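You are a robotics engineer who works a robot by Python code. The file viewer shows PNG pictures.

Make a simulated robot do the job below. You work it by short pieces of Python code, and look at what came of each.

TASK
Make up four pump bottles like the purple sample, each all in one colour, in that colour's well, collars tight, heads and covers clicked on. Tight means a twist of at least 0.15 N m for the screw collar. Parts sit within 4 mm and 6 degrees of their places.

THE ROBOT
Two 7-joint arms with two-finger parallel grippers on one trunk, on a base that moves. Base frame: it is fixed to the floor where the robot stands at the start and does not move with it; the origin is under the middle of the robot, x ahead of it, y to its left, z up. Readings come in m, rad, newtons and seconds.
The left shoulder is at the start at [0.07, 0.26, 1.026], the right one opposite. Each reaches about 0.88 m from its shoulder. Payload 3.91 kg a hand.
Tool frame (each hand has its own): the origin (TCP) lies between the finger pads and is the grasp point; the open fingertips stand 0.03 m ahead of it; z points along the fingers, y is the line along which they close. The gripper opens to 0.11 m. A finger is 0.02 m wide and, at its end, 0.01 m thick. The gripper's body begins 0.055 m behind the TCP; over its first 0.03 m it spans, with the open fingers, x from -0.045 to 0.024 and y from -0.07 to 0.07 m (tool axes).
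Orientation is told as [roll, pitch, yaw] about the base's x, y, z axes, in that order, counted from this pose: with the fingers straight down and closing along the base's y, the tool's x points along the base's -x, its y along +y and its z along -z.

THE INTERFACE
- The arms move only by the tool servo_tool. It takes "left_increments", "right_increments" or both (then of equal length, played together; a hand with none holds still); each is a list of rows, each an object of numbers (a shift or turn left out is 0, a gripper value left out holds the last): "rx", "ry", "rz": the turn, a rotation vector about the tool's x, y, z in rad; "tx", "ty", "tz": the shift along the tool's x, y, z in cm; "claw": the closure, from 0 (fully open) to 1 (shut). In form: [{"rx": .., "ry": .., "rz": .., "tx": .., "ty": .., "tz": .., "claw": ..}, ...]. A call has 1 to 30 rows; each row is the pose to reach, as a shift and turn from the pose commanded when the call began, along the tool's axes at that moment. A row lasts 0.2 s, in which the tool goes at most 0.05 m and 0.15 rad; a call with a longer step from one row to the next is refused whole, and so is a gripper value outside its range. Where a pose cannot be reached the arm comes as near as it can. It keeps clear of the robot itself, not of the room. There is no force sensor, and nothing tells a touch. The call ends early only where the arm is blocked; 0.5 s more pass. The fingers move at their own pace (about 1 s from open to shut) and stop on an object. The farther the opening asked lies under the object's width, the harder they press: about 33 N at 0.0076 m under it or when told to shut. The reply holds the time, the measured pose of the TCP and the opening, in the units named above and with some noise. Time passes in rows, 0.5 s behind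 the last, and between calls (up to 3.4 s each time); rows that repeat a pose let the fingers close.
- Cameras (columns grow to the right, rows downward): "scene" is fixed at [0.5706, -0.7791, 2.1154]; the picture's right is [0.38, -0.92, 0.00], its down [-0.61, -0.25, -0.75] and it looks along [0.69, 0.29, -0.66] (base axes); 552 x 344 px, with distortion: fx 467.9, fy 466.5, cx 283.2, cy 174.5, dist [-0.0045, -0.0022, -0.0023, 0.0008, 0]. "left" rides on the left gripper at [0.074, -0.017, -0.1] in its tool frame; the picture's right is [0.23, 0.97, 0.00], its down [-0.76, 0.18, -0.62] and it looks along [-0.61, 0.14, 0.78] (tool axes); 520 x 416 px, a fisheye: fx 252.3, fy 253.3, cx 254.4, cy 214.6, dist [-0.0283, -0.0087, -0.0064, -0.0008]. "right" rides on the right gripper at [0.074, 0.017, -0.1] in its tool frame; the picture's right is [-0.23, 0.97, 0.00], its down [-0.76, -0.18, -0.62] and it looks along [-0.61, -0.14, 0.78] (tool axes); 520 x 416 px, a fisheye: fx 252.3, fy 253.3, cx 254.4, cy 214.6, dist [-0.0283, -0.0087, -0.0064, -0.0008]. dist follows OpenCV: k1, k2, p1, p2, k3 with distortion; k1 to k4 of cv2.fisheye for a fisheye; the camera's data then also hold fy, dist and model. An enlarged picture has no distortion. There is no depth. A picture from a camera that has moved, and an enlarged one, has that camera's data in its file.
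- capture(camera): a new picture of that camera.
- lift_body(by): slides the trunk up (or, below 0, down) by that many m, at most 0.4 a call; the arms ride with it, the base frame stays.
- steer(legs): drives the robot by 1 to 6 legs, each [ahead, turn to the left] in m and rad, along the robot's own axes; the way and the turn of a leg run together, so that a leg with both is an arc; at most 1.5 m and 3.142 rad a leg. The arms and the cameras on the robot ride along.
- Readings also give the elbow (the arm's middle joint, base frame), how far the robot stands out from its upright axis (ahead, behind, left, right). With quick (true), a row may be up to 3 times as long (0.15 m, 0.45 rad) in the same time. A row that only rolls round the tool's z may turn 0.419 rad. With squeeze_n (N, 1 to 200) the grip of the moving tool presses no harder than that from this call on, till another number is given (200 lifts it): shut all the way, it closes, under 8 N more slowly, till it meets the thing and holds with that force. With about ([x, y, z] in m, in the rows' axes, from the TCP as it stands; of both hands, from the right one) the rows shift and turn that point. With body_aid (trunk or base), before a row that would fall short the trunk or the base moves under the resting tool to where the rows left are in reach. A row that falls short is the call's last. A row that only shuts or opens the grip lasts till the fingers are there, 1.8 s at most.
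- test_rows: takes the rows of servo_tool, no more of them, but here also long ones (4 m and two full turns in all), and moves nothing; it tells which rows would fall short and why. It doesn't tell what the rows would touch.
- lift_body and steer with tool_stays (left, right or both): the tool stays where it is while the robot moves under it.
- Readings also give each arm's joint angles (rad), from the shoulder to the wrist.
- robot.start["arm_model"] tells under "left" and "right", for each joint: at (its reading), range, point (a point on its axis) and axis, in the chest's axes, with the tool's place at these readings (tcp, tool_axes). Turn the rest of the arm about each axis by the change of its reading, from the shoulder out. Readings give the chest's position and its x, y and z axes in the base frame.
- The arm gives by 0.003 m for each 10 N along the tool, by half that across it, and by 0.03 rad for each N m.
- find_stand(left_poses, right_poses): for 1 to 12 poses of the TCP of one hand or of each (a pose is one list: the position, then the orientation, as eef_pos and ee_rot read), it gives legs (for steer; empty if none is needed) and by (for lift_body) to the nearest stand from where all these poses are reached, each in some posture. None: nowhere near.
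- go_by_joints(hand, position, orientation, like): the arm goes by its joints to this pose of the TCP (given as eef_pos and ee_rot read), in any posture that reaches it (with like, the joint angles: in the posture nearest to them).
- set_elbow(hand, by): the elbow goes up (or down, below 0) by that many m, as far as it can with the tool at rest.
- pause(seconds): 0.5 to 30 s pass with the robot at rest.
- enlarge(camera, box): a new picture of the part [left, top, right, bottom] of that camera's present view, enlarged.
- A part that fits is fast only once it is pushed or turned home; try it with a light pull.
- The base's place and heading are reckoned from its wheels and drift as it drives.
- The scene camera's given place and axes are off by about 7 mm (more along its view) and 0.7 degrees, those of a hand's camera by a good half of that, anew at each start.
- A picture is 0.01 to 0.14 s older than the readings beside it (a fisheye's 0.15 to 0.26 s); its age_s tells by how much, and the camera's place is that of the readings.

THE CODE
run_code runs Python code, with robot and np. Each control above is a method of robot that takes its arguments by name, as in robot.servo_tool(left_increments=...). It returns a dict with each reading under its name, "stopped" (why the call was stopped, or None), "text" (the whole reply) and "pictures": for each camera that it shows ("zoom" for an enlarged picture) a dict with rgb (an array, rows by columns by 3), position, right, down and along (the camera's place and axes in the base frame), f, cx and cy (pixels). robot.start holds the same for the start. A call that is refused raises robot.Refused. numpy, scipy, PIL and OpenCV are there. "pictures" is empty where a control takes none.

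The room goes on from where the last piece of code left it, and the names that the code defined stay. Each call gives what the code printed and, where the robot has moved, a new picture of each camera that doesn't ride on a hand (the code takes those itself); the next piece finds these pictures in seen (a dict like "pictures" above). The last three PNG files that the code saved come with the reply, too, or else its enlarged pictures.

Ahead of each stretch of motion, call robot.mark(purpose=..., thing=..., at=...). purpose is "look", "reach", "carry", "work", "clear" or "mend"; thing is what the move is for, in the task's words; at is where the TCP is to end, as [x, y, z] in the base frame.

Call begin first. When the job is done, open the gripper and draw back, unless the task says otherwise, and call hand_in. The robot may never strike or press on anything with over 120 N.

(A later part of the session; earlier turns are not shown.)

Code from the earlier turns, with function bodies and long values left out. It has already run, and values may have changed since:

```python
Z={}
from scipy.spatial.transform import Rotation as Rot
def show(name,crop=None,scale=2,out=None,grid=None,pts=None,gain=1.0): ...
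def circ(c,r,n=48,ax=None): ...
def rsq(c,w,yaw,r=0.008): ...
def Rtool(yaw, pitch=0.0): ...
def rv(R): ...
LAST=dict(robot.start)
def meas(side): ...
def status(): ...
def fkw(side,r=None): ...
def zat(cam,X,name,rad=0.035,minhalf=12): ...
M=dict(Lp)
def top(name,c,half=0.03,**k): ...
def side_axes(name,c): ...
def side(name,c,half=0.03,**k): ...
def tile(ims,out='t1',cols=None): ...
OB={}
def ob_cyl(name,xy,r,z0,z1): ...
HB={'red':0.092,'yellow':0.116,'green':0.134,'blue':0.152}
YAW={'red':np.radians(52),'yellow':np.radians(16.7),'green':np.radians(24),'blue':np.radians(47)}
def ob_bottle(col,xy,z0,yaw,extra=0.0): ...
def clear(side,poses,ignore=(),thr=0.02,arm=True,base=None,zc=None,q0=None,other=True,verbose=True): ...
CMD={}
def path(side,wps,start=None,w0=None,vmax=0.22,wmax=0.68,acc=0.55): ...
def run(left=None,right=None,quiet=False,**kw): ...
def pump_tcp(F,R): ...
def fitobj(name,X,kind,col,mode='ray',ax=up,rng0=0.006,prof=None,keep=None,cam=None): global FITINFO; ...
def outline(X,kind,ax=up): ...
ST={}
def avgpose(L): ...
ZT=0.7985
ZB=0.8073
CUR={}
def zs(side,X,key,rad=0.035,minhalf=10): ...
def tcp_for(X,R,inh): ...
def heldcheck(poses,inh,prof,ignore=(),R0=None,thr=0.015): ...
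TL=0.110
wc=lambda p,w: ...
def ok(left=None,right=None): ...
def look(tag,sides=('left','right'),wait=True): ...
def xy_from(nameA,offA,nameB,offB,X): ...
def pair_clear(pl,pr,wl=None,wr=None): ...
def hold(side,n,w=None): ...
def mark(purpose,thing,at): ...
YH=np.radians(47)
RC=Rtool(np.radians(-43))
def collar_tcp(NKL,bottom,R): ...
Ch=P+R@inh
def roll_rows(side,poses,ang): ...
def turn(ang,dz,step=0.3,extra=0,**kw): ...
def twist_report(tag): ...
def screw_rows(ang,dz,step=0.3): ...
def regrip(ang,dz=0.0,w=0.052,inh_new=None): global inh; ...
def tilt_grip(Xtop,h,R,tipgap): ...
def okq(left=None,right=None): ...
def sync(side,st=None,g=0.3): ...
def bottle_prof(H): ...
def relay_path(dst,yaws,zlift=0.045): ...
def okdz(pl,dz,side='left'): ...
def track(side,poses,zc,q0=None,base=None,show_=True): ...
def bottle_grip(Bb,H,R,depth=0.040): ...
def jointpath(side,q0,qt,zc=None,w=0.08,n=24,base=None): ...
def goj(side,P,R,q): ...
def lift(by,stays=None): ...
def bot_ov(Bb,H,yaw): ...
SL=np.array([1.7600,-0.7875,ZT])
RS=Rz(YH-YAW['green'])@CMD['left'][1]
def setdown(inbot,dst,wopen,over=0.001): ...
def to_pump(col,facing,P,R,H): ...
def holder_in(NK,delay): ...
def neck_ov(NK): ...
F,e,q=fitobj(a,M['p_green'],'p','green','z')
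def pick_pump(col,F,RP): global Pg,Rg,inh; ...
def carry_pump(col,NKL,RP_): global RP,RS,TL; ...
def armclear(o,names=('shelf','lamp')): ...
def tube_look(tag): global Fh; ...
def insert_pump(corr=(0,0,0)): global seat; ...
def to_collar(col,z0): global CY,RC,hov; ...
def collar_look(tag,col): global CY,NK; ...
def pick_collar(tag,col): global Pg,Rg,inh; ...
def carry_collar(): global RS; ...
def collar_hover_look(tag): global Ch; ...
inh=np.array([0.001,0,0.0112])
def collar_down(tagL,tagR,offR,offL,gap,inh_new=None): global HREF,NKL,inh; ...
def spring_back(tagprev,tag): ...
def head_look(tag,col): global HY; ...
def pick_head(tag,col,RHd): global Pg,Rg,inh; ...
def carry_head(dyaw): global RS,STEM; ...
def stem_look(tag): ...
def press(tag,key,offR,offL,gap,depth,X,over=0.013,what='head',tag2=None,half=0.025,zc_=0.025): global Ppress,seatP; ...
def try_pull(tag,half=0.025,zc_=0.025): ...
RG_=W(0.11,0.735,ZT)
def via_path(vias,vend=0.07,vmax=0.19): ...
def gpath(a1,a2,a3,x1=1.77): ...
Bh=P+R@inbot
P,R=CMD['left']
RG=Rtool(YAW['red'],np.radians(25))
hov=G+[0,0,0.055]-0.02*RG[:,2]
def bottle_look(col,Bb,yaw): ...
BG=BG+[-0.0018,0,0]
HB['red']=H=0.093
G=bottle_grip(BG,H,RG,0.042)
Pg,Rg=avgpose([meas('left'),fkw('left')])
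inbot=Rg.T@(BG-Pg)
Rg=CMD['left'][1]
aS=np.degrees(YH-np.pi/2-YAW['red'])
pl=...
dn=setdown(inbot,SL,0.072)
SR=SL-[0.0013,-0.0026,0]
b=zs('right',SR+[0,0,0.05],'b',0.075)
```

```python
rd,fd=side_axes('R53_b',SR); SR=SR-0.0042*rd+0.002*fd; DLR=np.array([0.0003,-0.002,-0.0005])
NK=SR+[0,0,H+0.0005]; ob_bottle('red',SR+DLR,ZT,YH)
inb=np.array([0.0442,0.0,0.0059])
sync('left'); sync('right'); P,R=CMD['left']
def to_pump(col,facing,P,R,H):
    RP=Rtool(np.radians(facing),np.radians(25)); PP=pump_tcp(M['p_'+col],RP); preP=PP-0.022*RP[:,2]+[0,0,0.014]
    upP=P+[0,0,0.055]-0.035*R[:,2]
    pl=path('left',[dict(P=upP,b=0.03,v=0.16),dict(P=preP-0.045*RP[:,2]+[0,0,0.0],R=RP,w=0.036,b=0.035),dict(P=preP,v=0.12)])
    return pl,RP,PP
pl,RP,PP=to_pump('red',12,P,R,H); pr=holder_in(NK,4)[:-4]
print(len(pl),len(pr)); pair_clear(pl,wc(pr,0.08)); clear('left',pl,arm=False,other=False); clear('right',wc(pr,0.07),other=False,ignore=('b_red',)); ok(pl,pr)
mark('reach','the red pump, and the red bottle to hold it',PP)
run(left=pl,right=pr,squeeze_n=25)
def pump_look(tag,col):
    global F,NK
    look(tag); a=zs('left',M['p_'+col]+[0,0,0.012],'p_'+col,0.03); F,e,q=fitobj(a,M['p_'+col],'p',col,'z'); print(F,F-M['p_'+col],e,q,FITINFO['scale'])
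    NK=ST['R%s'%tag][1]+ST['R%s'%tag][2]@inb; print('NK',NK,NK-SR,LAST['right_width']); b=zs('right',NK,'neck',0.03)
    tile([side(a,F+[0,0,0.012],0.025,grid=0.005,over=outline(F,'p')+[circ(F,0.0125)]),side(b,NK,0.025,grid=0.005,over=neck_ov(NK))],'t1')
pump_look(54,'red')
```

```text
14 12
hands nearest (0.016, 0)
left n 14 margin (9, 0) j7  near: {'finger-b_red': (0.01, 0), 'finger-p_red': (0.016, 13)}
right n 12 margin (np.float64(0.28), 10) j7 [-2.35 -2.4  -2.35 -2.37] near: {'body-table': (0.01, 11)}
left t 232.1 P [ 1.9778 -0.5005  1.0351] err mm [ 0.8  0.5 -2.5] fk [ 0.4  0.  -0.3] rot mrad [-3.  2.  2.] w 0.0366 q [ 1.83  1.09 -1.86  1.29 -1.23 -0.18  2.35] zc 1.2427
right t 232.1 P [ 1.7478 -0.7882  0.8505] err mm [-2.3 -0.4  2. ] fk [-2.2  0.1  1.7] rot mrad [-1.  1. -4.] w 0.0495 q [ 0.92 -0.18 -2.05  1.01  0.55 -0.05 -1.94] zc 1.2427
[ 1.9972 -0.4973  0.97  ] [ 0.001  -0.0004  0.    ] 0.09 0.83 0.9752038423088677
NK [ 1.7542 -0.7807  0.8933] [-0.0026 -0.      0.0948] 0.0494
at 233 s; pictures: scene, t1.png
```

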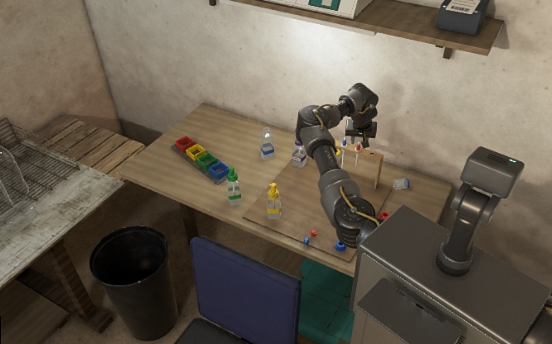

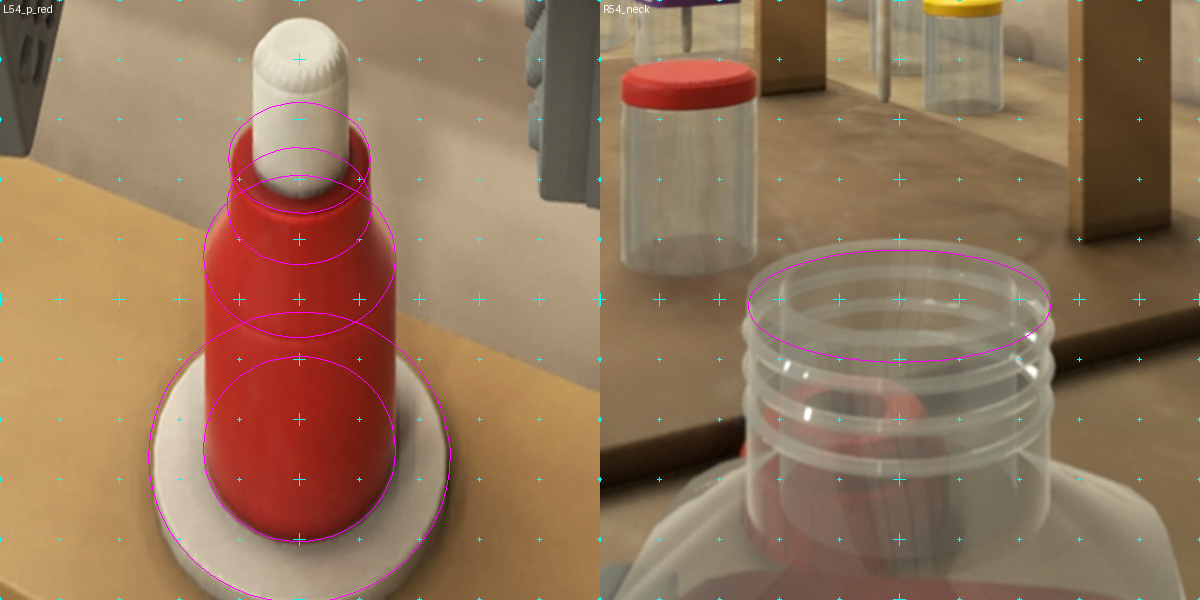

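```python
NK[2]+=0.0011; NKL=NK+DLR
pick_pump('red',F,RP); pl=carry_pump('red',NKL,RP); ok(pl)
mark('carry','the red pump into the red bottle',tcp_for(NKL+[0,0,0.002],RS,inh))
run(left=pl); tube_look(55)
```

```text
left t 234.6 P [ 1.9844 -0.4981  1.007 ] err mm [-2.7  1.3  3.3] fk [-2.4  1.1  3. ] rot mrad [-2.  3.  3.] w 0.0146 q [ 1.75  1.08 -1.86  1.24 -1.16 -0.18  2.33] zc 1.2427
inh [0.0041 0.     0.0387]
held near: {}
zc 1.2427 min margin 0.17 at 6 [ 2.35  1.15 -2.3   1.69 -1.29 -0.07  2.54] end [ 2.    0.9  -2.06  2.28 -1.01 -0.23  2.43] j7 range [2.37 2.54]
shelf 0.057
left t 238.3 P [ 1.7487 -0.7776  1.0254] err mm [ 2.7 -4.3 -4.3] fk [ 2.4 -4.1 -2.5] rot mrad [-2. -4.  4.] w 0.0144 q [ 1.95  0.91 -2.    2.27 -1.05 -0.24  2.44] zc 1.2422
flange-NKL [ 0.0035 -0.0045  0.0955]
at 239 s; pictures: scene, t1.png
```

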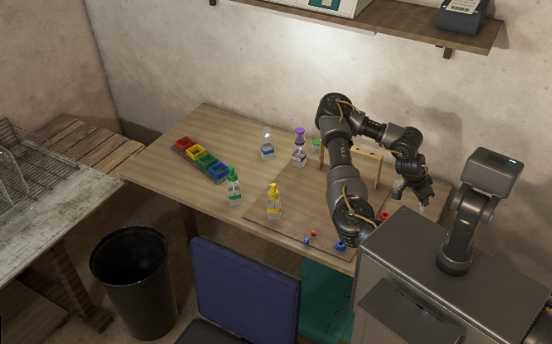

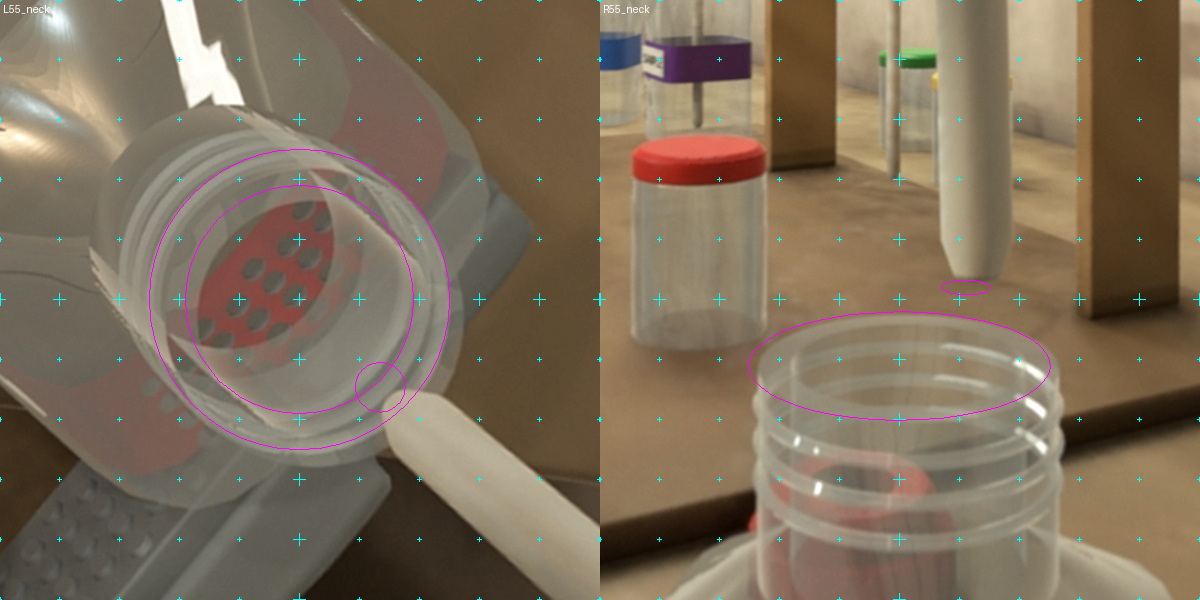

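```python
def insert_pump(corr=(0,0,0)):
    sync('left'); P,R=CMD['left']; Pm,Rm=ST[CUR['left']][1:]; d=NKL+np.array(corr)-(Pm+Rm@inh)
    seat=P+d+[-0.0003,0.002,0.0032]
    pl=path('left',[dict(P=P+[d[0],d[1],-0.002],b=0.002,v=0.04),dict(P=seat+[0,0,0.04],b=0.0),dict(P=seat,v=0.045)],vmax=0.12); ok(pl)
    run(left=pl)
    P2,R2=avgpose([meas('left'),fkw('left')]); e=P2+R2@inh-NKL-np.array(corr); print('flange at',1000*e)
    assert e[2]<0.007
    P,R=CMD['left']; Pn=P-np.r_[0.7*e[:2],e[2]-0.0028]
    run(left=[((P+Pn)/2,R,0.0),(Pn,R,0.0),(Pn,R,0.0),(Pn,R,0.034)],quiet=True)
insert_pump()
ob_bottle('red',NKL,ZT,YH); ob_cyl('p_red',NKL,0.008,ZT+0.08,NKL[2]+0.037)
pl=to_collar('red',ZT)[1:]; clear('left',pl,arm=False,thr=0.03); print(okq(pl))
clear('left',[(hov-[0,0,0.045],RC,0.06)],arm=False,thr=0.03);
```

```text
STOPPED: stopped in row 8 (left hand): the arm was blocked; the commanded pose is now the measured one
t: 241.0
left_eef_pos: [1.7466, -0.7701, 0.9578]
left_ee_rot: [0.004, -0.479, -0.833]
left_width: 0.0146
left_joint angles: [1.758, 0.948, -2.03, 2.25, -0.909, -0.443, 2.293]
left_elbow: [1.6919, -0.457, 1.2727]
right_eef_pos: [1.7517, -0.7876, 0.8497]
right_ee_rot: [0.003, 1.484, -2.318]
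right_width: 0.0494
right_joint angles: [0.925, -0.18, -2.044, 1.005, 0.545, -0.042, -1.934]
right_elbow: [1.4579, -1.1368, 1.0095]
left joints allow a turn about the tool's z of: [5.236, -0.698]
trunk travel left (down, up): [-0.753, 0.187]
robot x, y, heading: [1.1922, -0.8481, -0.39]
stands out: [0.537, 0.284, 0.627, 0.326]
chest position: [1.1935, -0.8486, 1.2397]
chest axes: [[0.924, -0.3824, -0.0007], [0.3824, 0.924, -0.0005], [0.0008, 0.0002, 1.0]]
stopped in row 8 (left hand): the arm was blocked; the commanded pose is now the measured one
Traceback (most recent call last):
  File "code111", line 11, in <module>
    insert_pump()
    ~~~~~~~~~~~^^
  File "code111", line 6, in insert_pump
    run(left=pl)
    ~~~^^^^^^^^^
  File "code29", line 119, in run
    raise RuntimeError('stopped')
RuntimeError: stopped
at 241 s; pictures: scene
```

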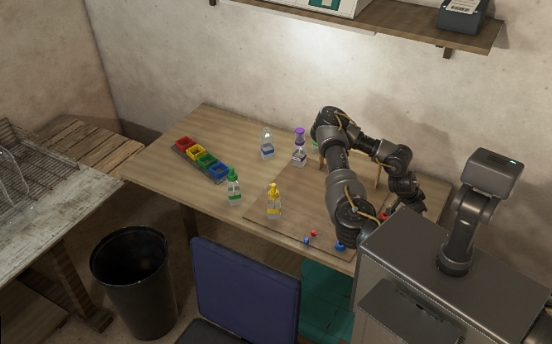

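```python
import inspect
status()
```

```text
t 241.0 base [1.1922, -0.8481, -0.39] table frame [-0.3151 -0.0833] -15.9 chest z 1.2397
left [ 1.7466 -0.7701  0.9578] [ 0.004 -0.479 -0.833] w 0.0146 q [ 1.76  0.95 -2.03  2.25 -0.91 -0.44  2.29] elb [0.14 0.36 1.27]
right [ 1.7517 -0.7876  0.8497] [ 0.003  1.484 -2.318] w 0.0494 q [ 0.92 -0.18 -2.04  1.    0.55 -0.04 -1.93] elb [-0.02 -0.34  1.01]
at 241 s; pictures: none, as the robot has not moved
```

```python
look(56)
print(zs('right',NK+[0,0,0.02],'neck',0.06)); print(zs('left',NK+[0,0,0.02],'neck',0.06))
zat('scene',NK+[0,0,0.02],'sc56',0.1)
```

```text
R56_neck
L56_neck
at 242 s; pictures: scene, 779_zoom.png, 781_zoom.png, 782_zoom.png
```

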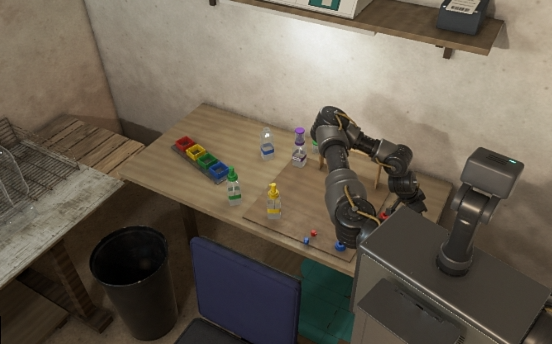

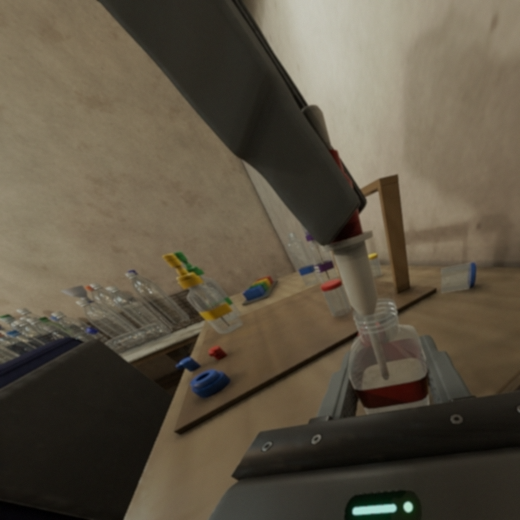

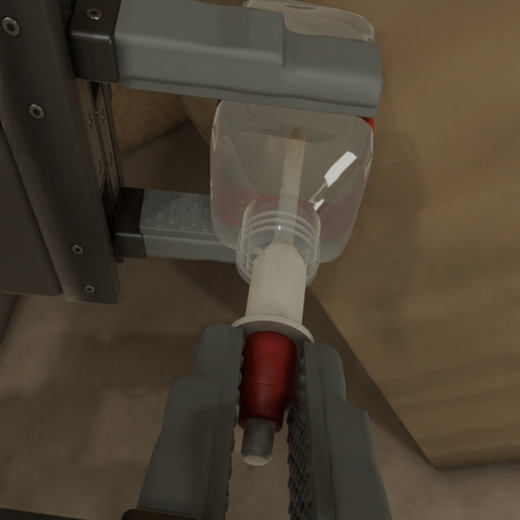

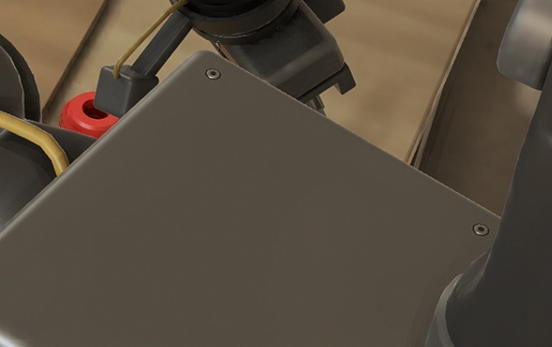

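```python
P,R=ST['L56'][1:]; Fh=P+R@inh; print('flange-NKL',Fh-NKL)
PR,RR=ST['R56'][1:]; NKn=PR+RR@inb; print('NK now',NKn,NKn-NK)
a=zs('left',NKL+[0,0,0.01],'neck2',0.04); b=zs('right',NK+[0,0,0.012],'neck2',0.04)
ax=R@RP.T@np.array([0,0,1.0]); print('pump axis by grip',ax)
tile([side(a,NKL+[0,0,0.012],0.035,grid=0.005,over=[circ(NKn+DLR,0.0125),circ(Fh,0.0125),np.array([Fh+0.036*ax,Fh-TL*ax])]),side(b,NK+[0,0,0.012],0.035,grid=0.005,over=[circ(NKn,0.0125),circ(Fh-DLR,0.0125),np.array([Fh+0.036*ax,Fh-TL*ax])-DLR])],'t1')
print(Z[a]['position'],Z[b]['position'])
```

```text
flange-NKL [0.002  0.0015 0.0294]
NK now [ 1.7575 -0.7804  0.893 ] [ 0.0033  0.0002 -0.0014]
pump axis by grip [-0.0304  0.0295  0.9991]
[ 1.6606 -0.697   1.0145] [ 1.695  -0.864   0.9313]
at 242 s; pictures: t1.png
```

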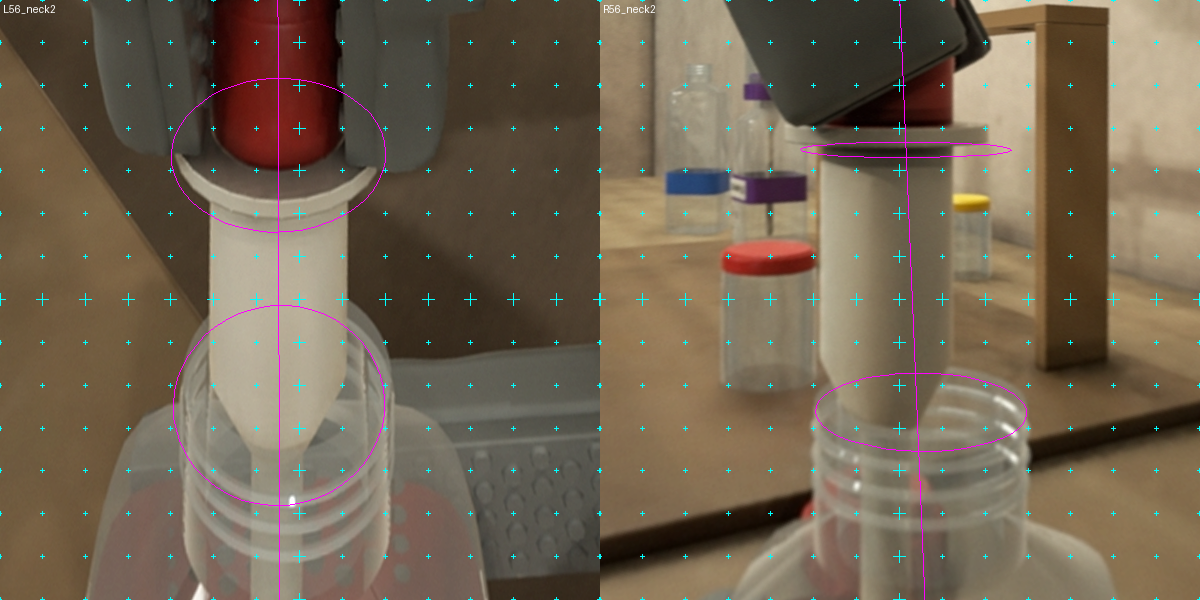

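```python
print('CMD right',CMD['right'][0],'meas',meas('right')[0],'fk',fkw('right')[0], 'st',ST['R56'][1], 'st55',ST['R55'][1])
print('CMD left',CMD['left'][0],'meas',meas('left')[0],'fk',fkw('left')[0],'st',ST['L56'][1])
print(side_axes(b,NK)[0],side_axes(a,NKL)[0])
```

```text
CMD right [ 1.7501 -0.7878  0.8485] meas [ 1.7514 -0.7877  0.8497] fk [ 1.7515 -0.7876  0.8491] st [ 1.7509 -0.7876  0.8495] st55 [ 1.7484 -0.7879  0.8494]
CMD left [ 1.7466 -0.7708  0.9574] meas [ 1.7468 -0.7706  0.9595] fk [ 1.7464 -0.7714  0.9585] st [ 1.7468 -0.7708  0.9595]
[ 0.8153 -0.579   0.    ] [-0.6741 -0.7387  0.    ]
at 242 s; pictures: none, as the robot has not moved
```

```python
off=xy_from(b,0.004,a,0.001,NKL); print(off)
P,R=CMD['left']; P=ST['L56'][1].copy()
mark('mend','red pump',P+off+[0,0,-0.029])
Pn=P+off+[0,0,0.0005]
run(left=[(P+0.5*off+[0,0,0.0008],R,0.0),(Pn,R,0.0)])
look(57)
P,R=ST['L57'][1:]; Fh=P+R@inh; PR,RR=ST['R57'][1:]; NKn=PR+RR@inb; print(Fh-NKn-DLR, NKn)
a=zs('left',NKL+[0,0,0.01],'neck',0.04); b=zs('right',NK+[0,0,0.012],'neck',0.04)
tile([side(a,NKL+[0,0,0.012],0.03,grid=0.005,over=[circ(NKn+DLR,0.0125)]),side(b,NK+[0,0,0.012],0.03,grid=0.005,over=[circ(NKn,0.0125)])],'t1')
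```

```text
[ 0.0024 -0.0035  0.    ]
left t 243.1 P [ 1.749  -0.7721  0.96  ] err mm [-0.2  2.2 -0. ] fk [0.8 1.2 0.2] rot mrad [ 1.  4. -0.] w 0.0145 q [ 1.76  0.94 -2.02  2.24 -0.92 -0.43  2.3 ] zc 1.2416
[ 0.0013 -0.0014  0.0315] [ 1.7579 -0.7809  0.8932]
at 244 s; pictures: scene, t1.png
```

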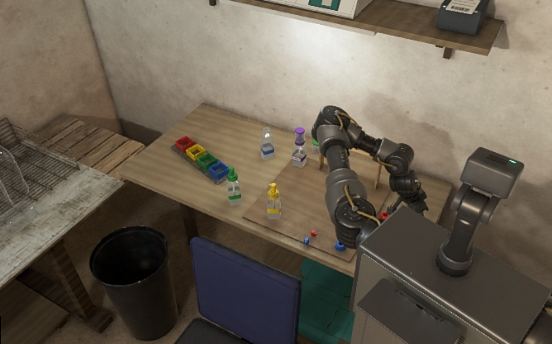

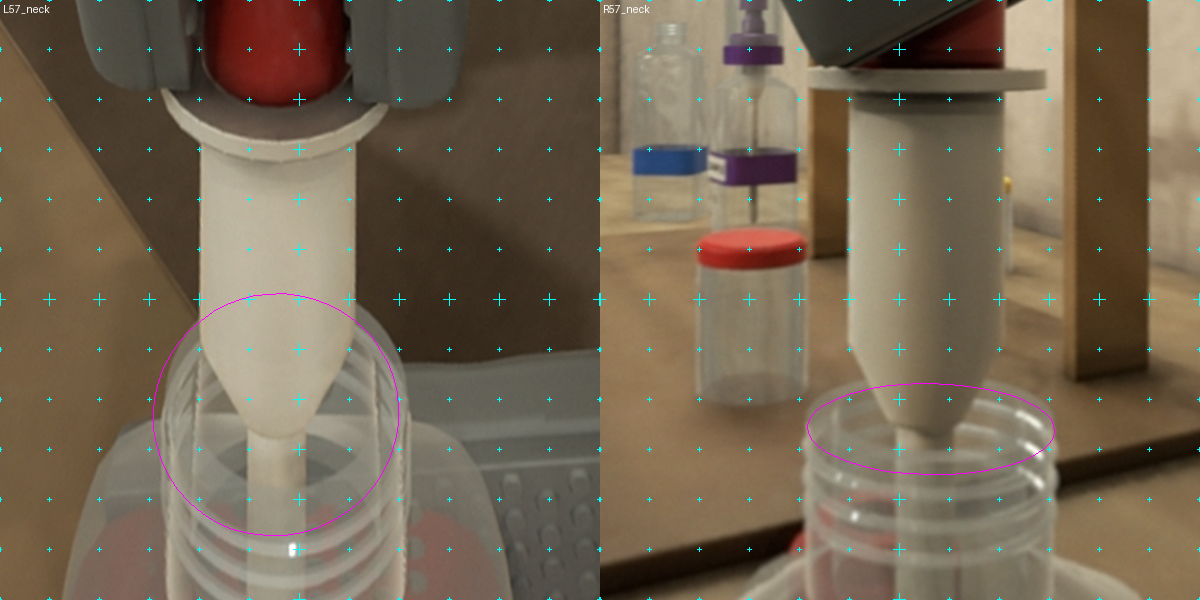

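```python
P0=ST['L57'][1].copy(); P,R=CMD['left']
off=xy_from(b,0.0004,a,0.0008,NKL)
goal=P0+off+[0,0,-0.0312]
mark('carry','red pump',goal)
pl=path('left',[dict(P=P+0.7*off+[0,0,-0.012],b=0.003,v=0.03),dict(P=P+0.7*off+[0,0,-0.0305],v=0.04)]); ok(pl)
run(left=pl)
P2,R2=avgpose([meas('left'),fkw('left')]); e=P2-goal; print('err',1000*e)
look(58)
a=zs('left',NKL+[0,0,0.0],'neck',0.04); b=zs('right',NK+[0,0,0.005],'neck',0.04)
PR,RR=ST['R58'][1:]; NKn=PR+RR@inb; print(NKn,ST['L58'][1]-goal)
tile([side(a,NKL+[0,0,0.0],0.03,grid=0.005,over=[circ(NKn+DLR,0.0125)]),side(b,NK+[0,0,0.0],0.03,grid=0.005,over=[circ(NKn,0.0125)])],'t1')
```

```text
left t 245.0 P [ 1.7493 -0.7739  0.9315] err mm [0.2 1.  2. ] fk [1.1 0.7 1.3] rot mrad [2. 3. 1.] w 0.0145 q [ 1.67  0.93 -2.03  2.2  -0.85 -0.48  2.23] zc 1.2415
err [-0.0614  0.7411  1.8657]
[ 1.758  -0.7809  0.8932] [-0.0001  0.0011  0.0022]
at 245 s; pictures: scene, t1.png
```

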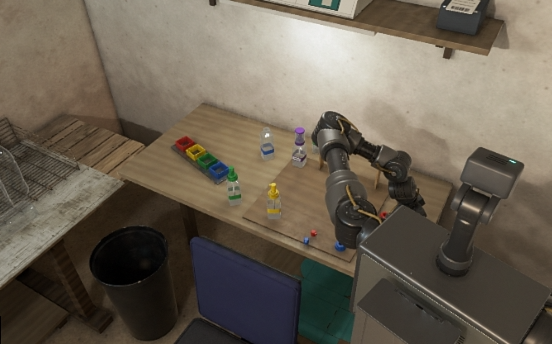

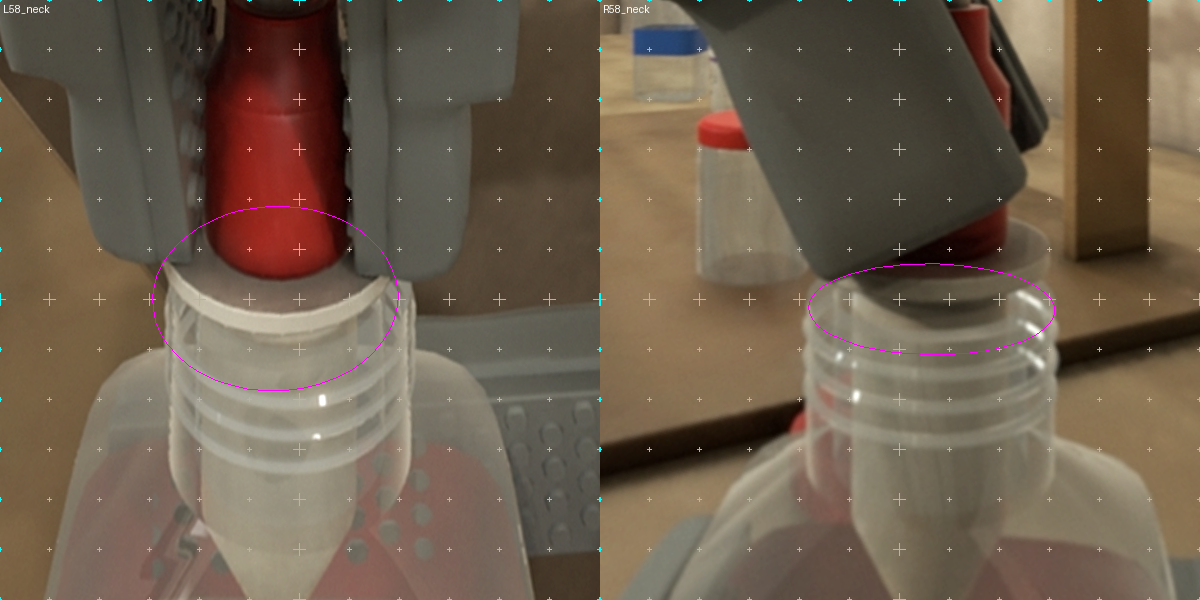

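```python
NK=NKn+[0,0,0.0005]; NKL=NK+DLR
P,R=CMD['left']; Pn=P+[0.0003,-0.0005,-0.0025]
run(left=[((P+Pn)/2,R,0.0),(Pn,R,0.0),(Pn,R,0.0),(Pn,R,0.034)],quiet=True)
ob_bottle('red',NK[:2],ZT,np.radians(47),0.036)
pl=to_collar('red',ZT); clear('left',pl,ignore=('n_red',)) if 'ignore' in inspect.signature(clear).parameters else clear('left',pl)
print(okq(pl)); pair_clear(pl,hold('right',len(pl))) if False else None
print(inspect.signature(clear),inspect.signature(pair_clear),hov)
```

```text
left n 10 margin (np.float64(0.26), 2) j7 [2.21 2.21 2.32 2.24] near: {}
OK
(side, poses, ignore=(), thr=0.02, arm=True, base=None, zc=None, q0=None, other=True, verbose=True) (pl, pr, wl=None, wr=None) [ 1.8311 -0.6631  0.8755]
at 247 s; pictures: scene
```

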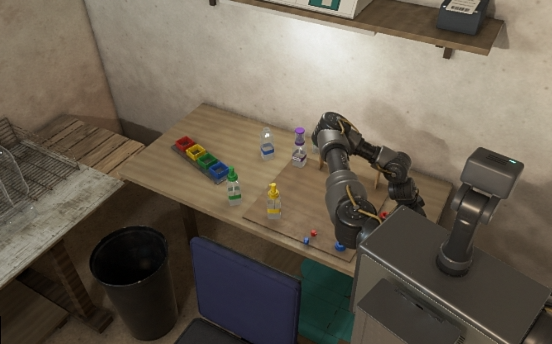

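```python
print(pair_clear(pl,hold('right',len(pl))))
mark('reach','red collar',hov-[0,0,0.045])
run(left=pl)
collar_look(59,'red')
```

```text
hands nearest (0.036, 0)
0.036
left t 249.5 P [ 1.83   -0.6617  0.8759] err mm [-1.1  1.4  0.4] fk [-1.1  4.3  1.4] rot mrad [ 4. -1.  2.] w 0.0657 q [ 1.67  0.84 -2.15  1.6  -1.07  0.05  2.24] zc 1.2428
[ 1.8304 -0.6622  0.8203] [-0.0007  0.001   0.    ] 0.19 0.99 0.9879372070264723
at 250 s; pictures: scene, t1.png
```

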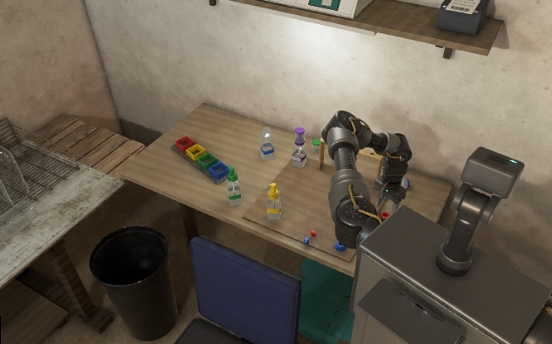

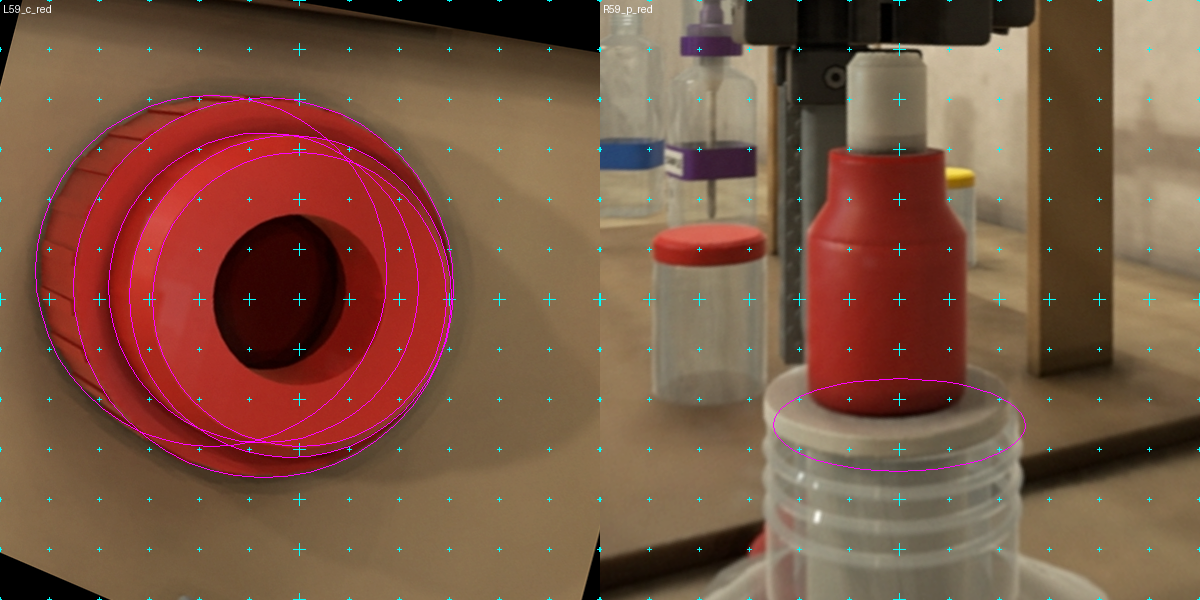

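```python
NK=ST['R59'][1]+ST['R59'][2]@inb+[0,0,0.0003]; NKL=NK+DLR; print(NK)
pick_collar(60,'red')
assert 0.030<LAST['left_width']<0.042, LAST['left_width']
pl=carry_collar()
print(pair_clear(wc(pl,0.04),hold('right',len(pl))))
mark('carry','red collar',collar_tcp(NKL,-0.008,RS))
run(left=pl)
collar_hover_look(61)
```

```text
[ 1.7576 -0.7804  0.8937]
left t 252.0 P [ 1.8305 -0.6596  0.8391] err mm [0.7 2.3 6.5] fk [0.3 1.4 6.1] rot mrad [ 26. -10.   5.] w 0.0394 q [ 1.58  0.81 -2.15  1.54 -1.02  0.    2.23] zc 1.2432
inh [-0.0009  0.      0.0176] 0.16 0.97 0.9815790458859941
left n 10 margin (9, 0) j7  near: {'finger-n_red': (0.004, 9), 'finger-board': (0.014, 0)}
held near: {'n_red': (-0.002, 9)}
OK
hands nearest (0.05, 9)
0.05
left t 254.4 P [ 1.7558 -0.785   0.9552] err mm [-1.3 -3.  -6.4] fk [-2.3 -2.4 -7.1] rot mrad [ 0.  3. -1.] w 0.0392 q [ 1.79  0.65 -2.02  1.9  -1.22  0.07  2.72] zc 1.2418
collar bottom-NKL [-0.0011 -0.0027  0.0233]
at 255 s; pictures: scene, t1.png
```

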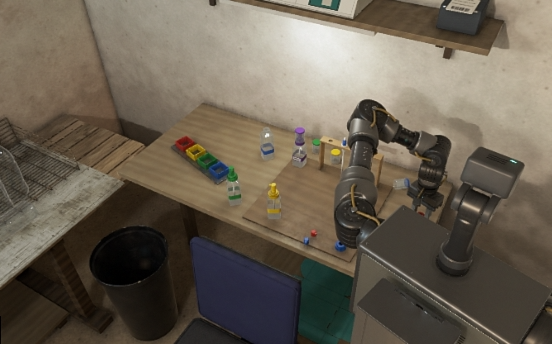

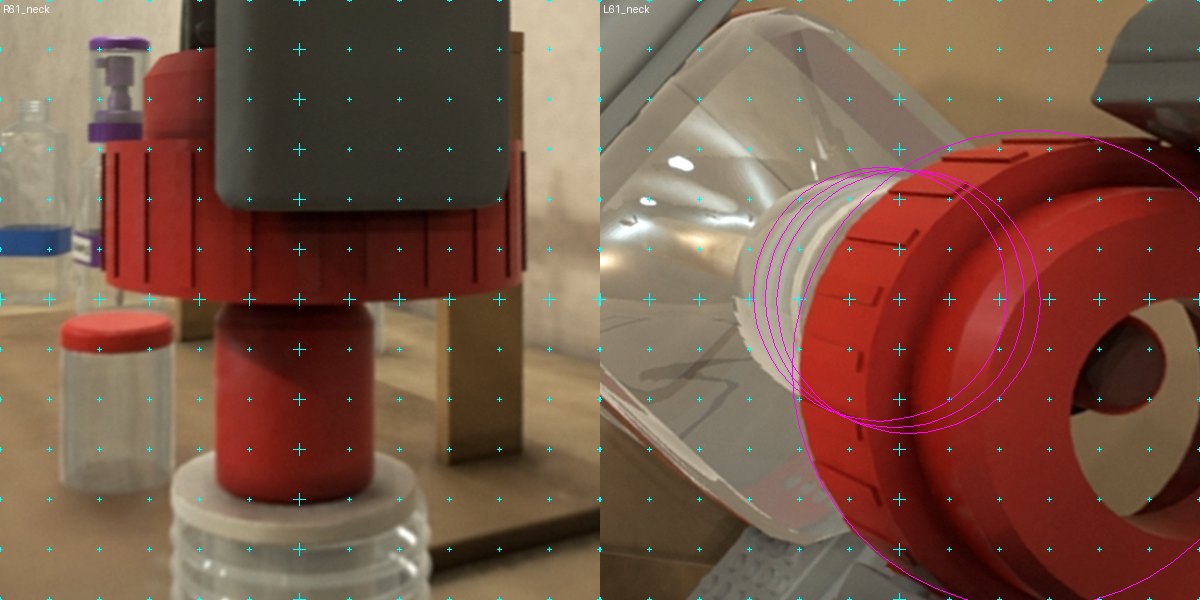

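```python
a='L61_neck'
c=zs('left',Ch,'col',0.035)
Xc,e,q=fitobj(c,Ch,'c','red','z'); print(Xc-Ch,e,q,FITINFO['scale'])
sa=side_axes(a,NKL)[0]; print(sa)
ST_=NKL+[0,0,0.036]
tile([side(c,NKL+[0,0,0.036],0.03,grid=0.005,over=[circ(Xc,0.0085),circ(NKL+[0,0,0.036],0.004),circ(NKL+[0,0,0.0265],0.0058)]),side(a,NKL+[0,0,-0.004],0.03,grid=0.005,over=[circ(NKL-[0,0,z],0.013) for z in (0.002,0.0085)])],'t1')
print((Xc-NKL)@sa)
```

```text
[-0.0003 -0.0003  0.    ] 0.18 0.86 0.9779952737815789
[-0.253  -0.9675  0.    ]
0.003251953699922162
at 255 s; pictures: t1.png
```

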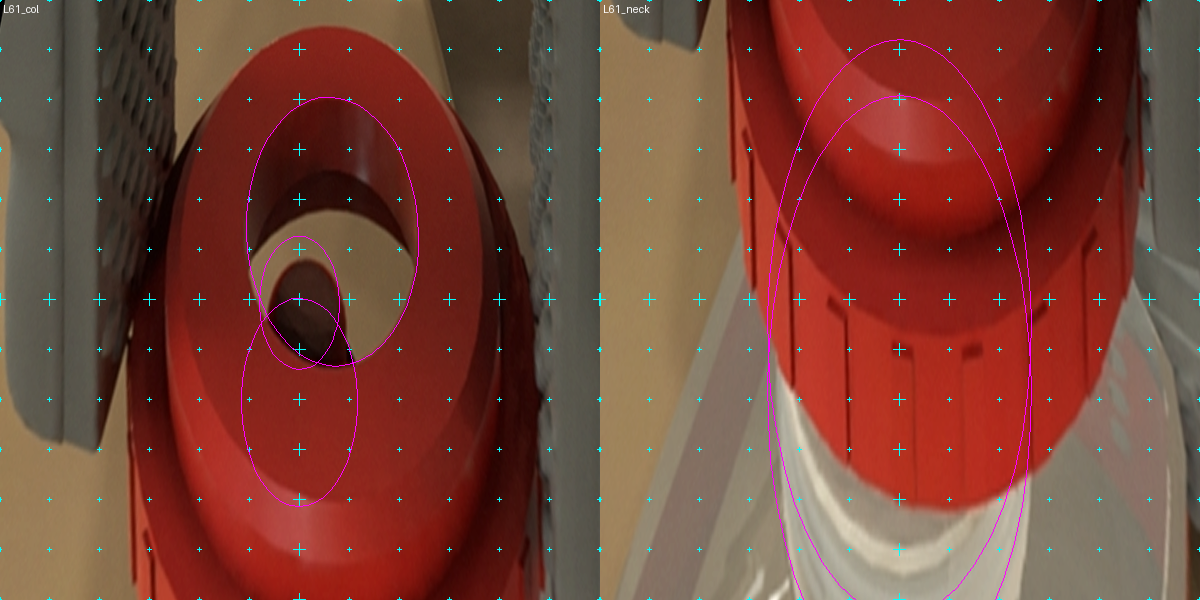

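```python
P,R=ST['L61'][1:]; ih=R.T@(Xc-P); print(ih); ih[1]=0
collar_down('L61','R61',0.0017,0.0026,0.0225,ih)
twist_report(62)
b=zs('right',NK+[0,0,0.005],'neck',0.04); a=zs('left',NKL+[0,0,0.015],'neck',0.04)
tile([side(b,NK+[0,0,0.005],0.03,grid=0.005),top(a,NKL+[0,0,0.014],0.03,grid=0.005)],'t1')
```

```text
[-0.0008 -0.0004  0.0176]
off [ 0.0001 -0.0027  0.    ]
NKL change [-0.0012  0.      0.0008] DLR [-0.0009 -0.002   0.0003]
left t 256.4 P [ 1.7563 -0.7821  0.9279] err mm [ 0.3 -0.1  2.3] fk [-0.4 -0.3  1.8] rot mrad [ 3.  1. -0.] w 0.0395 q [ 1.73  0.64 -2.03  1.88 -1.19  0.02  2.7 ] zc 1.2419
dev mm [ 0.9 -0.1  2.4] rot mrad [ 0.6 -0.5 -1.2] bottom [ 0.9 -0.  -5.4] j7 2.695 w 0.0392
holder mm [ 0.  -0.3 -0.3] mrad [-0.3  1.2 -2. ] w 0.0494
at 257 s; pictures: scene, t1.png
```

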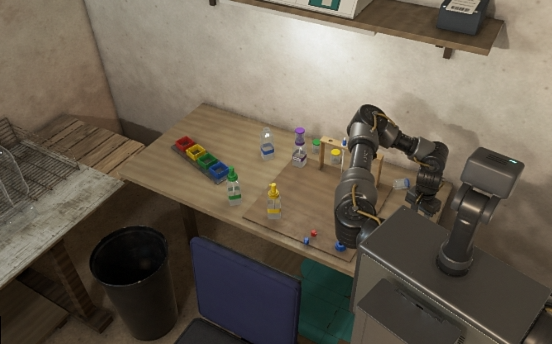

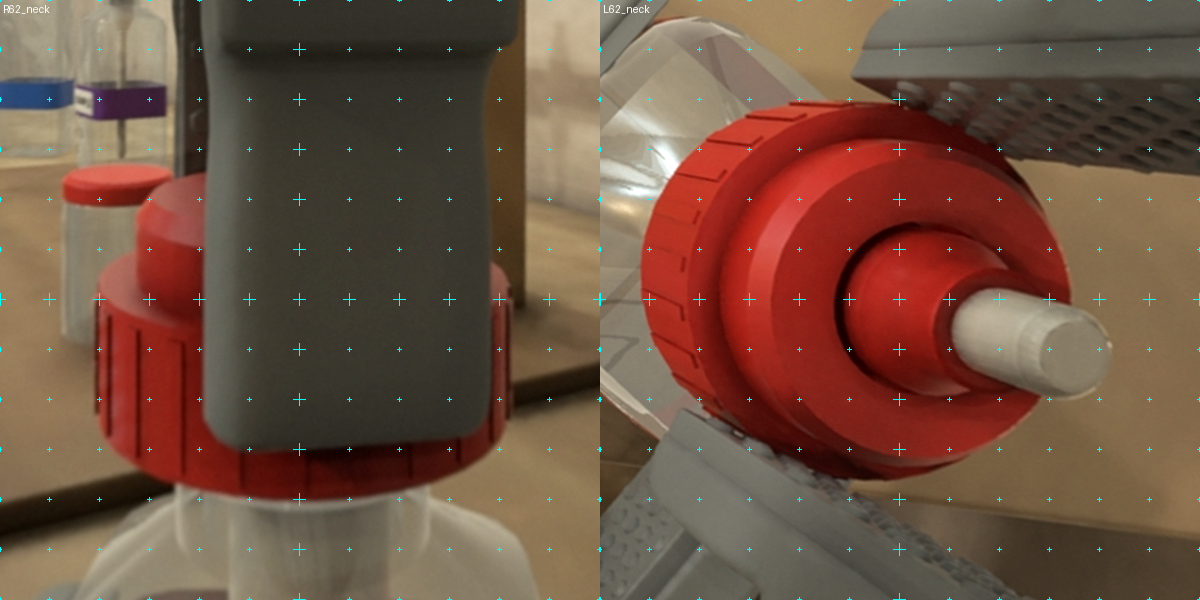

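```python
mark('work','red collar',CMD['left'][0])
turn(5.62,-0.0012,step=0.34,squeeze_n=14)
P,R=meas('left'); print('dev',np.round(1000*(P-CMD['left'][0]),1),'rot',np.round(1000*rv(R@CMD['left'][1].T),1),'bottom',np.round(1000*((P+R@inh-NKL)-[0,0,0.0218]),1),LAST['left_joint angles'][6],LAST['left_width'])
regrip(5.72,dz=0.002,inh_new=[0,0,0.0114])
twist_report(63)
b=zs('right',NK+[0,0,0.005],'neck',0.04); a=zs('left',NKL+[0,0,0.015],'neck',0.04)
tile([side(b,NK+[0,0,0.005],0.03,grid=0.005),top(a,NKL+[0,0,0.014],0.03,grid=0.005)],'t1')
```

```text
dev [-0.9 -0.6  1.1] rot [-0.1  1.2 -3.6] bottom [-0.9 -0.6 -7.9] -2.894 0.0392
regrip w 0.0392 j7 2.775
dev mm [ 0.  -0.2  0.2] rot mrad [-2.2  1.3  2.1] bottom [ 0.  -0.2 -6.8] j7 2.773 w 0.0392
holder mm [ 0.1 -0.3 -0.1] mrad [ 0.2 -0.2 -0.8] w 0.0494
at 267 s; pictures: scene, t1.png
```

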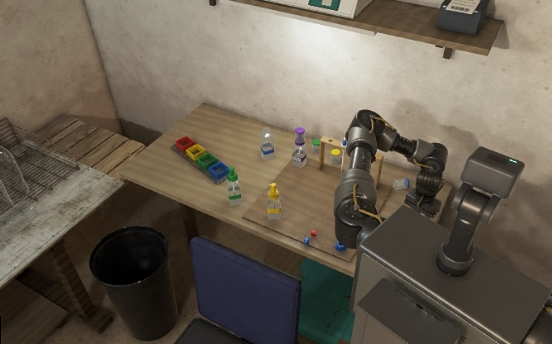

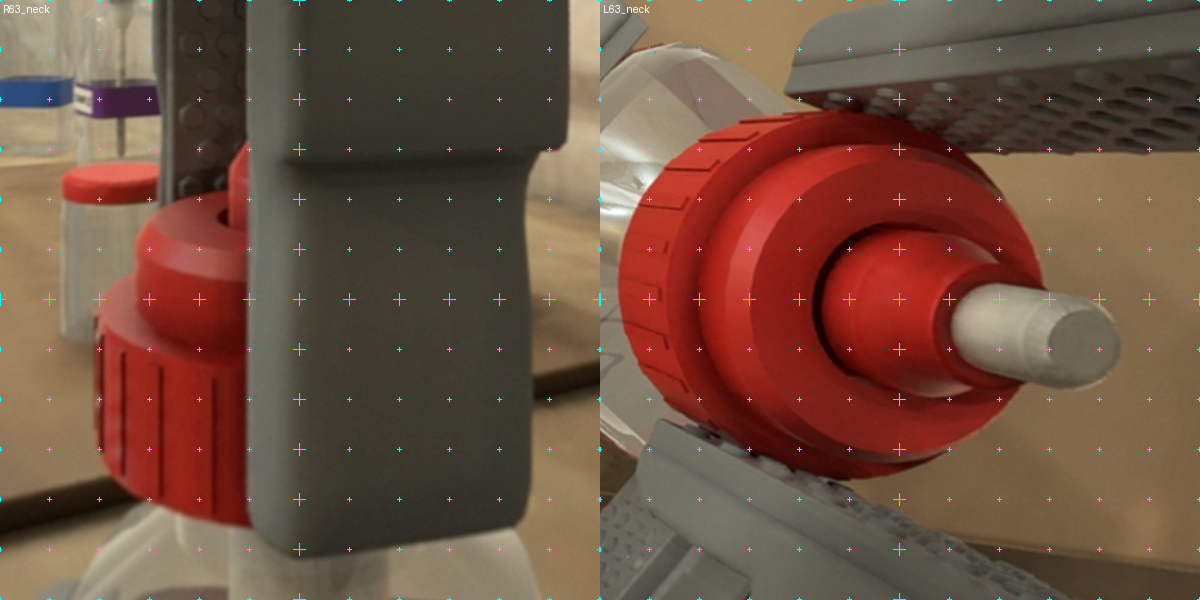

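```python
turn(5.72,-0.0038,step=0.34)
twist_report(64)
b=zs('right',NK+[0,0,0.005],'neck',0.04)
tile([side('R63_neck',NK+[0,0,0.005],0.03,grid=0.005),side(b,NK+[0,0,0.005],0.03,grid=0.005)],'t1')
```

```text
dev mm [ 0.6 -0.2  0.6] rot mrad [-0.6  4.3 -5. ] bottom [  0.5  -0.2 -10.2] j7 -2.904 w 0.039
holder mm [ 0.1 -0.1 -0.4] mrad [-0.7  2.  -1.4] w 0.0494
at 271 s; pictures: scene, t1.png
```

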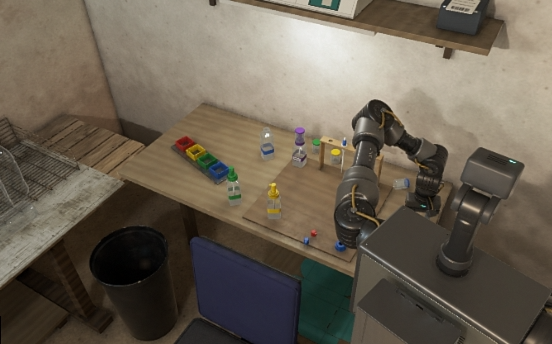

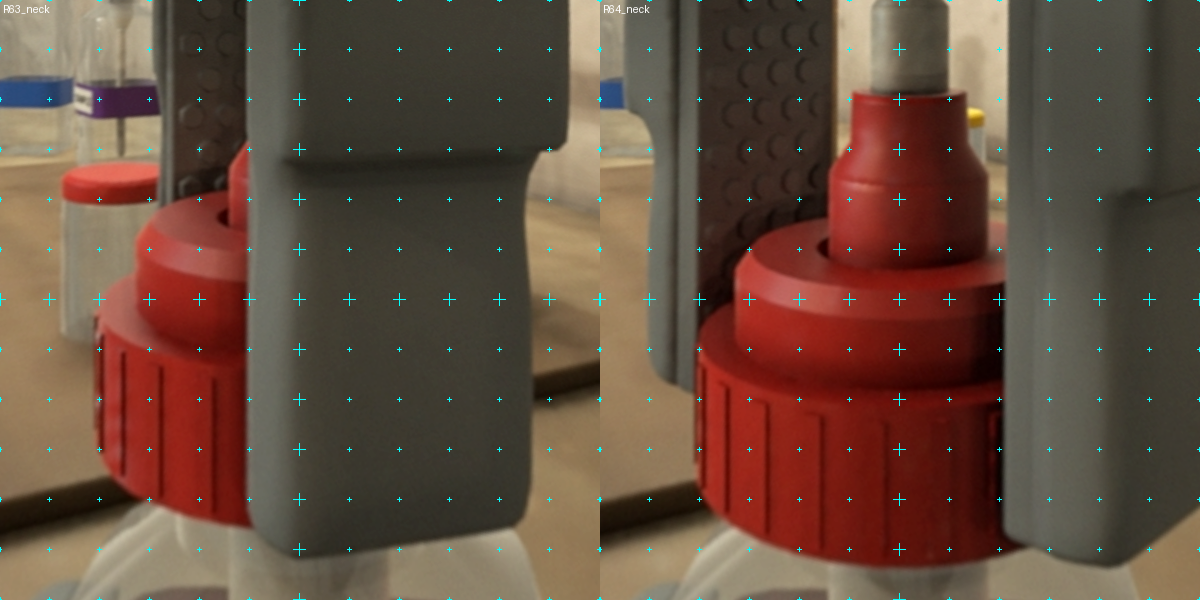

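```python
regrip(5.65,dz=0.0003)
turn(1.9,-0.001,squeeze_n=16)
twist_report(65)
b=zs('right',NK+[0,0,0.005],'neck',0.04)
tile([side('R64_neck',NK+[0,0,0.005],0.03,grid=0.005),side(b,NK+[0,0,0.005],0.03,grid=0.005)],'t1')
```

```text
regrip w 0.0384 j7 2.697
dev mm [-0.3 -1.1  0.9] rot mrad [-0.6 -0.8  7.7] bottom [ -0.3  -1.1 -10.6] j7 0.84 w 0.0393
holder mm [-0.3 -1.  -0.3] mrad [-0.1 -0.7 -9.1] w 0.0494
at 279 s; pictures: scene, t1.png
```

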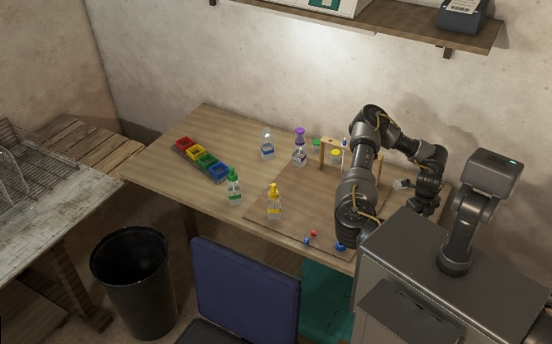

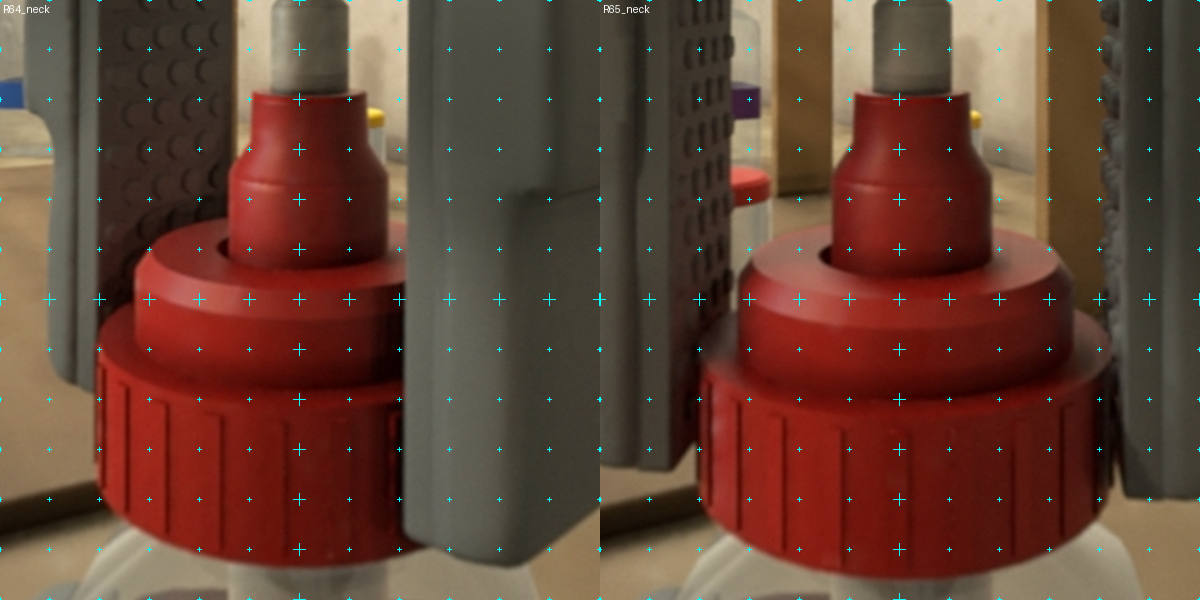

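```python
spring_back(65,66)
print({k:np.round(v,4) for k,v in M.items()})
print(CMD['left'][0],Rot.from_matrix(CMD['left'][1]).as_rotvec(), 'facing',np.degrees(np.arctan2(-CMD['left'][1][1,0],-CMD['left'][1][0,0])))
```

```text
L rot change mrad [ 0.5 -0.6 -6.9]
R rot change mrad [0.2 1.  6.6]
j7 0.84 0.833
{'c_blue': array([ 1.6253, -0.5456,  0.8292]), 'c_green': array([ 1.72  , -0.4622,  0.8306]), 'c_yellow': array([ 1.6425, -0.7221,  0.8198]), 'c_red': array([ 1.8311, -0.6631,  0.8205]), 'h_red': array([ 1.6463, -0.4356,  0.8265]), 'h_blue': array([ 1.5982, -0.4251,  0.823 ]), 'h_green': array([ 1.7724, -0.6526,  0.8165]), 'h_yellow': array([ 1.6482, -0.0251,  0.815 ]), 'v_red': array([ 1.8655, -0.5297,  0.8634]), 'b_blue': array([ 2.0125, -0.0904,  0.8005]), 'sample': array([ 2.0076, -0.2432,  0.805 ]), 'b_red': array([ 1.9   , -0.3318,  0.8085]), 'b_yellow': array([ 1.6861, -0.2621,  0.8073]), 'b_green': array([ 1.7071, -0.0827,  0.7985]), 'p_yellow': array([ 2.0133, -0.3771,  0.9687]), 'p_blue': array([ 2.0045, -0.4368,  0.97  ]), 'p_red': array([ 1.9962, -0.4969,  0.97  ]), 'p_green': array([ 1.9876, -0.557 ,  0.97  ]), 'v_green': array([ 2.1306, -0.28  ,  0.846 ]), 'v_yellow': array([ 2.0953, -0.3809,  0.8495]), 'v_blue': array([ 2.0301, -0.6838,  0.814 ]), 'well_red': array([1.9379, 0.288 , 0.827 ]), 'well_yellow': array([1.9025, 0.2099, 0.827 ]), 'well_green': array([1.8674, 0.1323, 0.827 ]), 'well_blue': array([1.8317, 0.054 , 0.827 ]), 's_purple': array([ 2.0118, -0.2435,  0.9877])}
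[ 1.7567 -0.7824  0.9157] [-2.8936 -1.2234  0.0013] facing -134.1646267989814
at 279 s; pictures: scene
```

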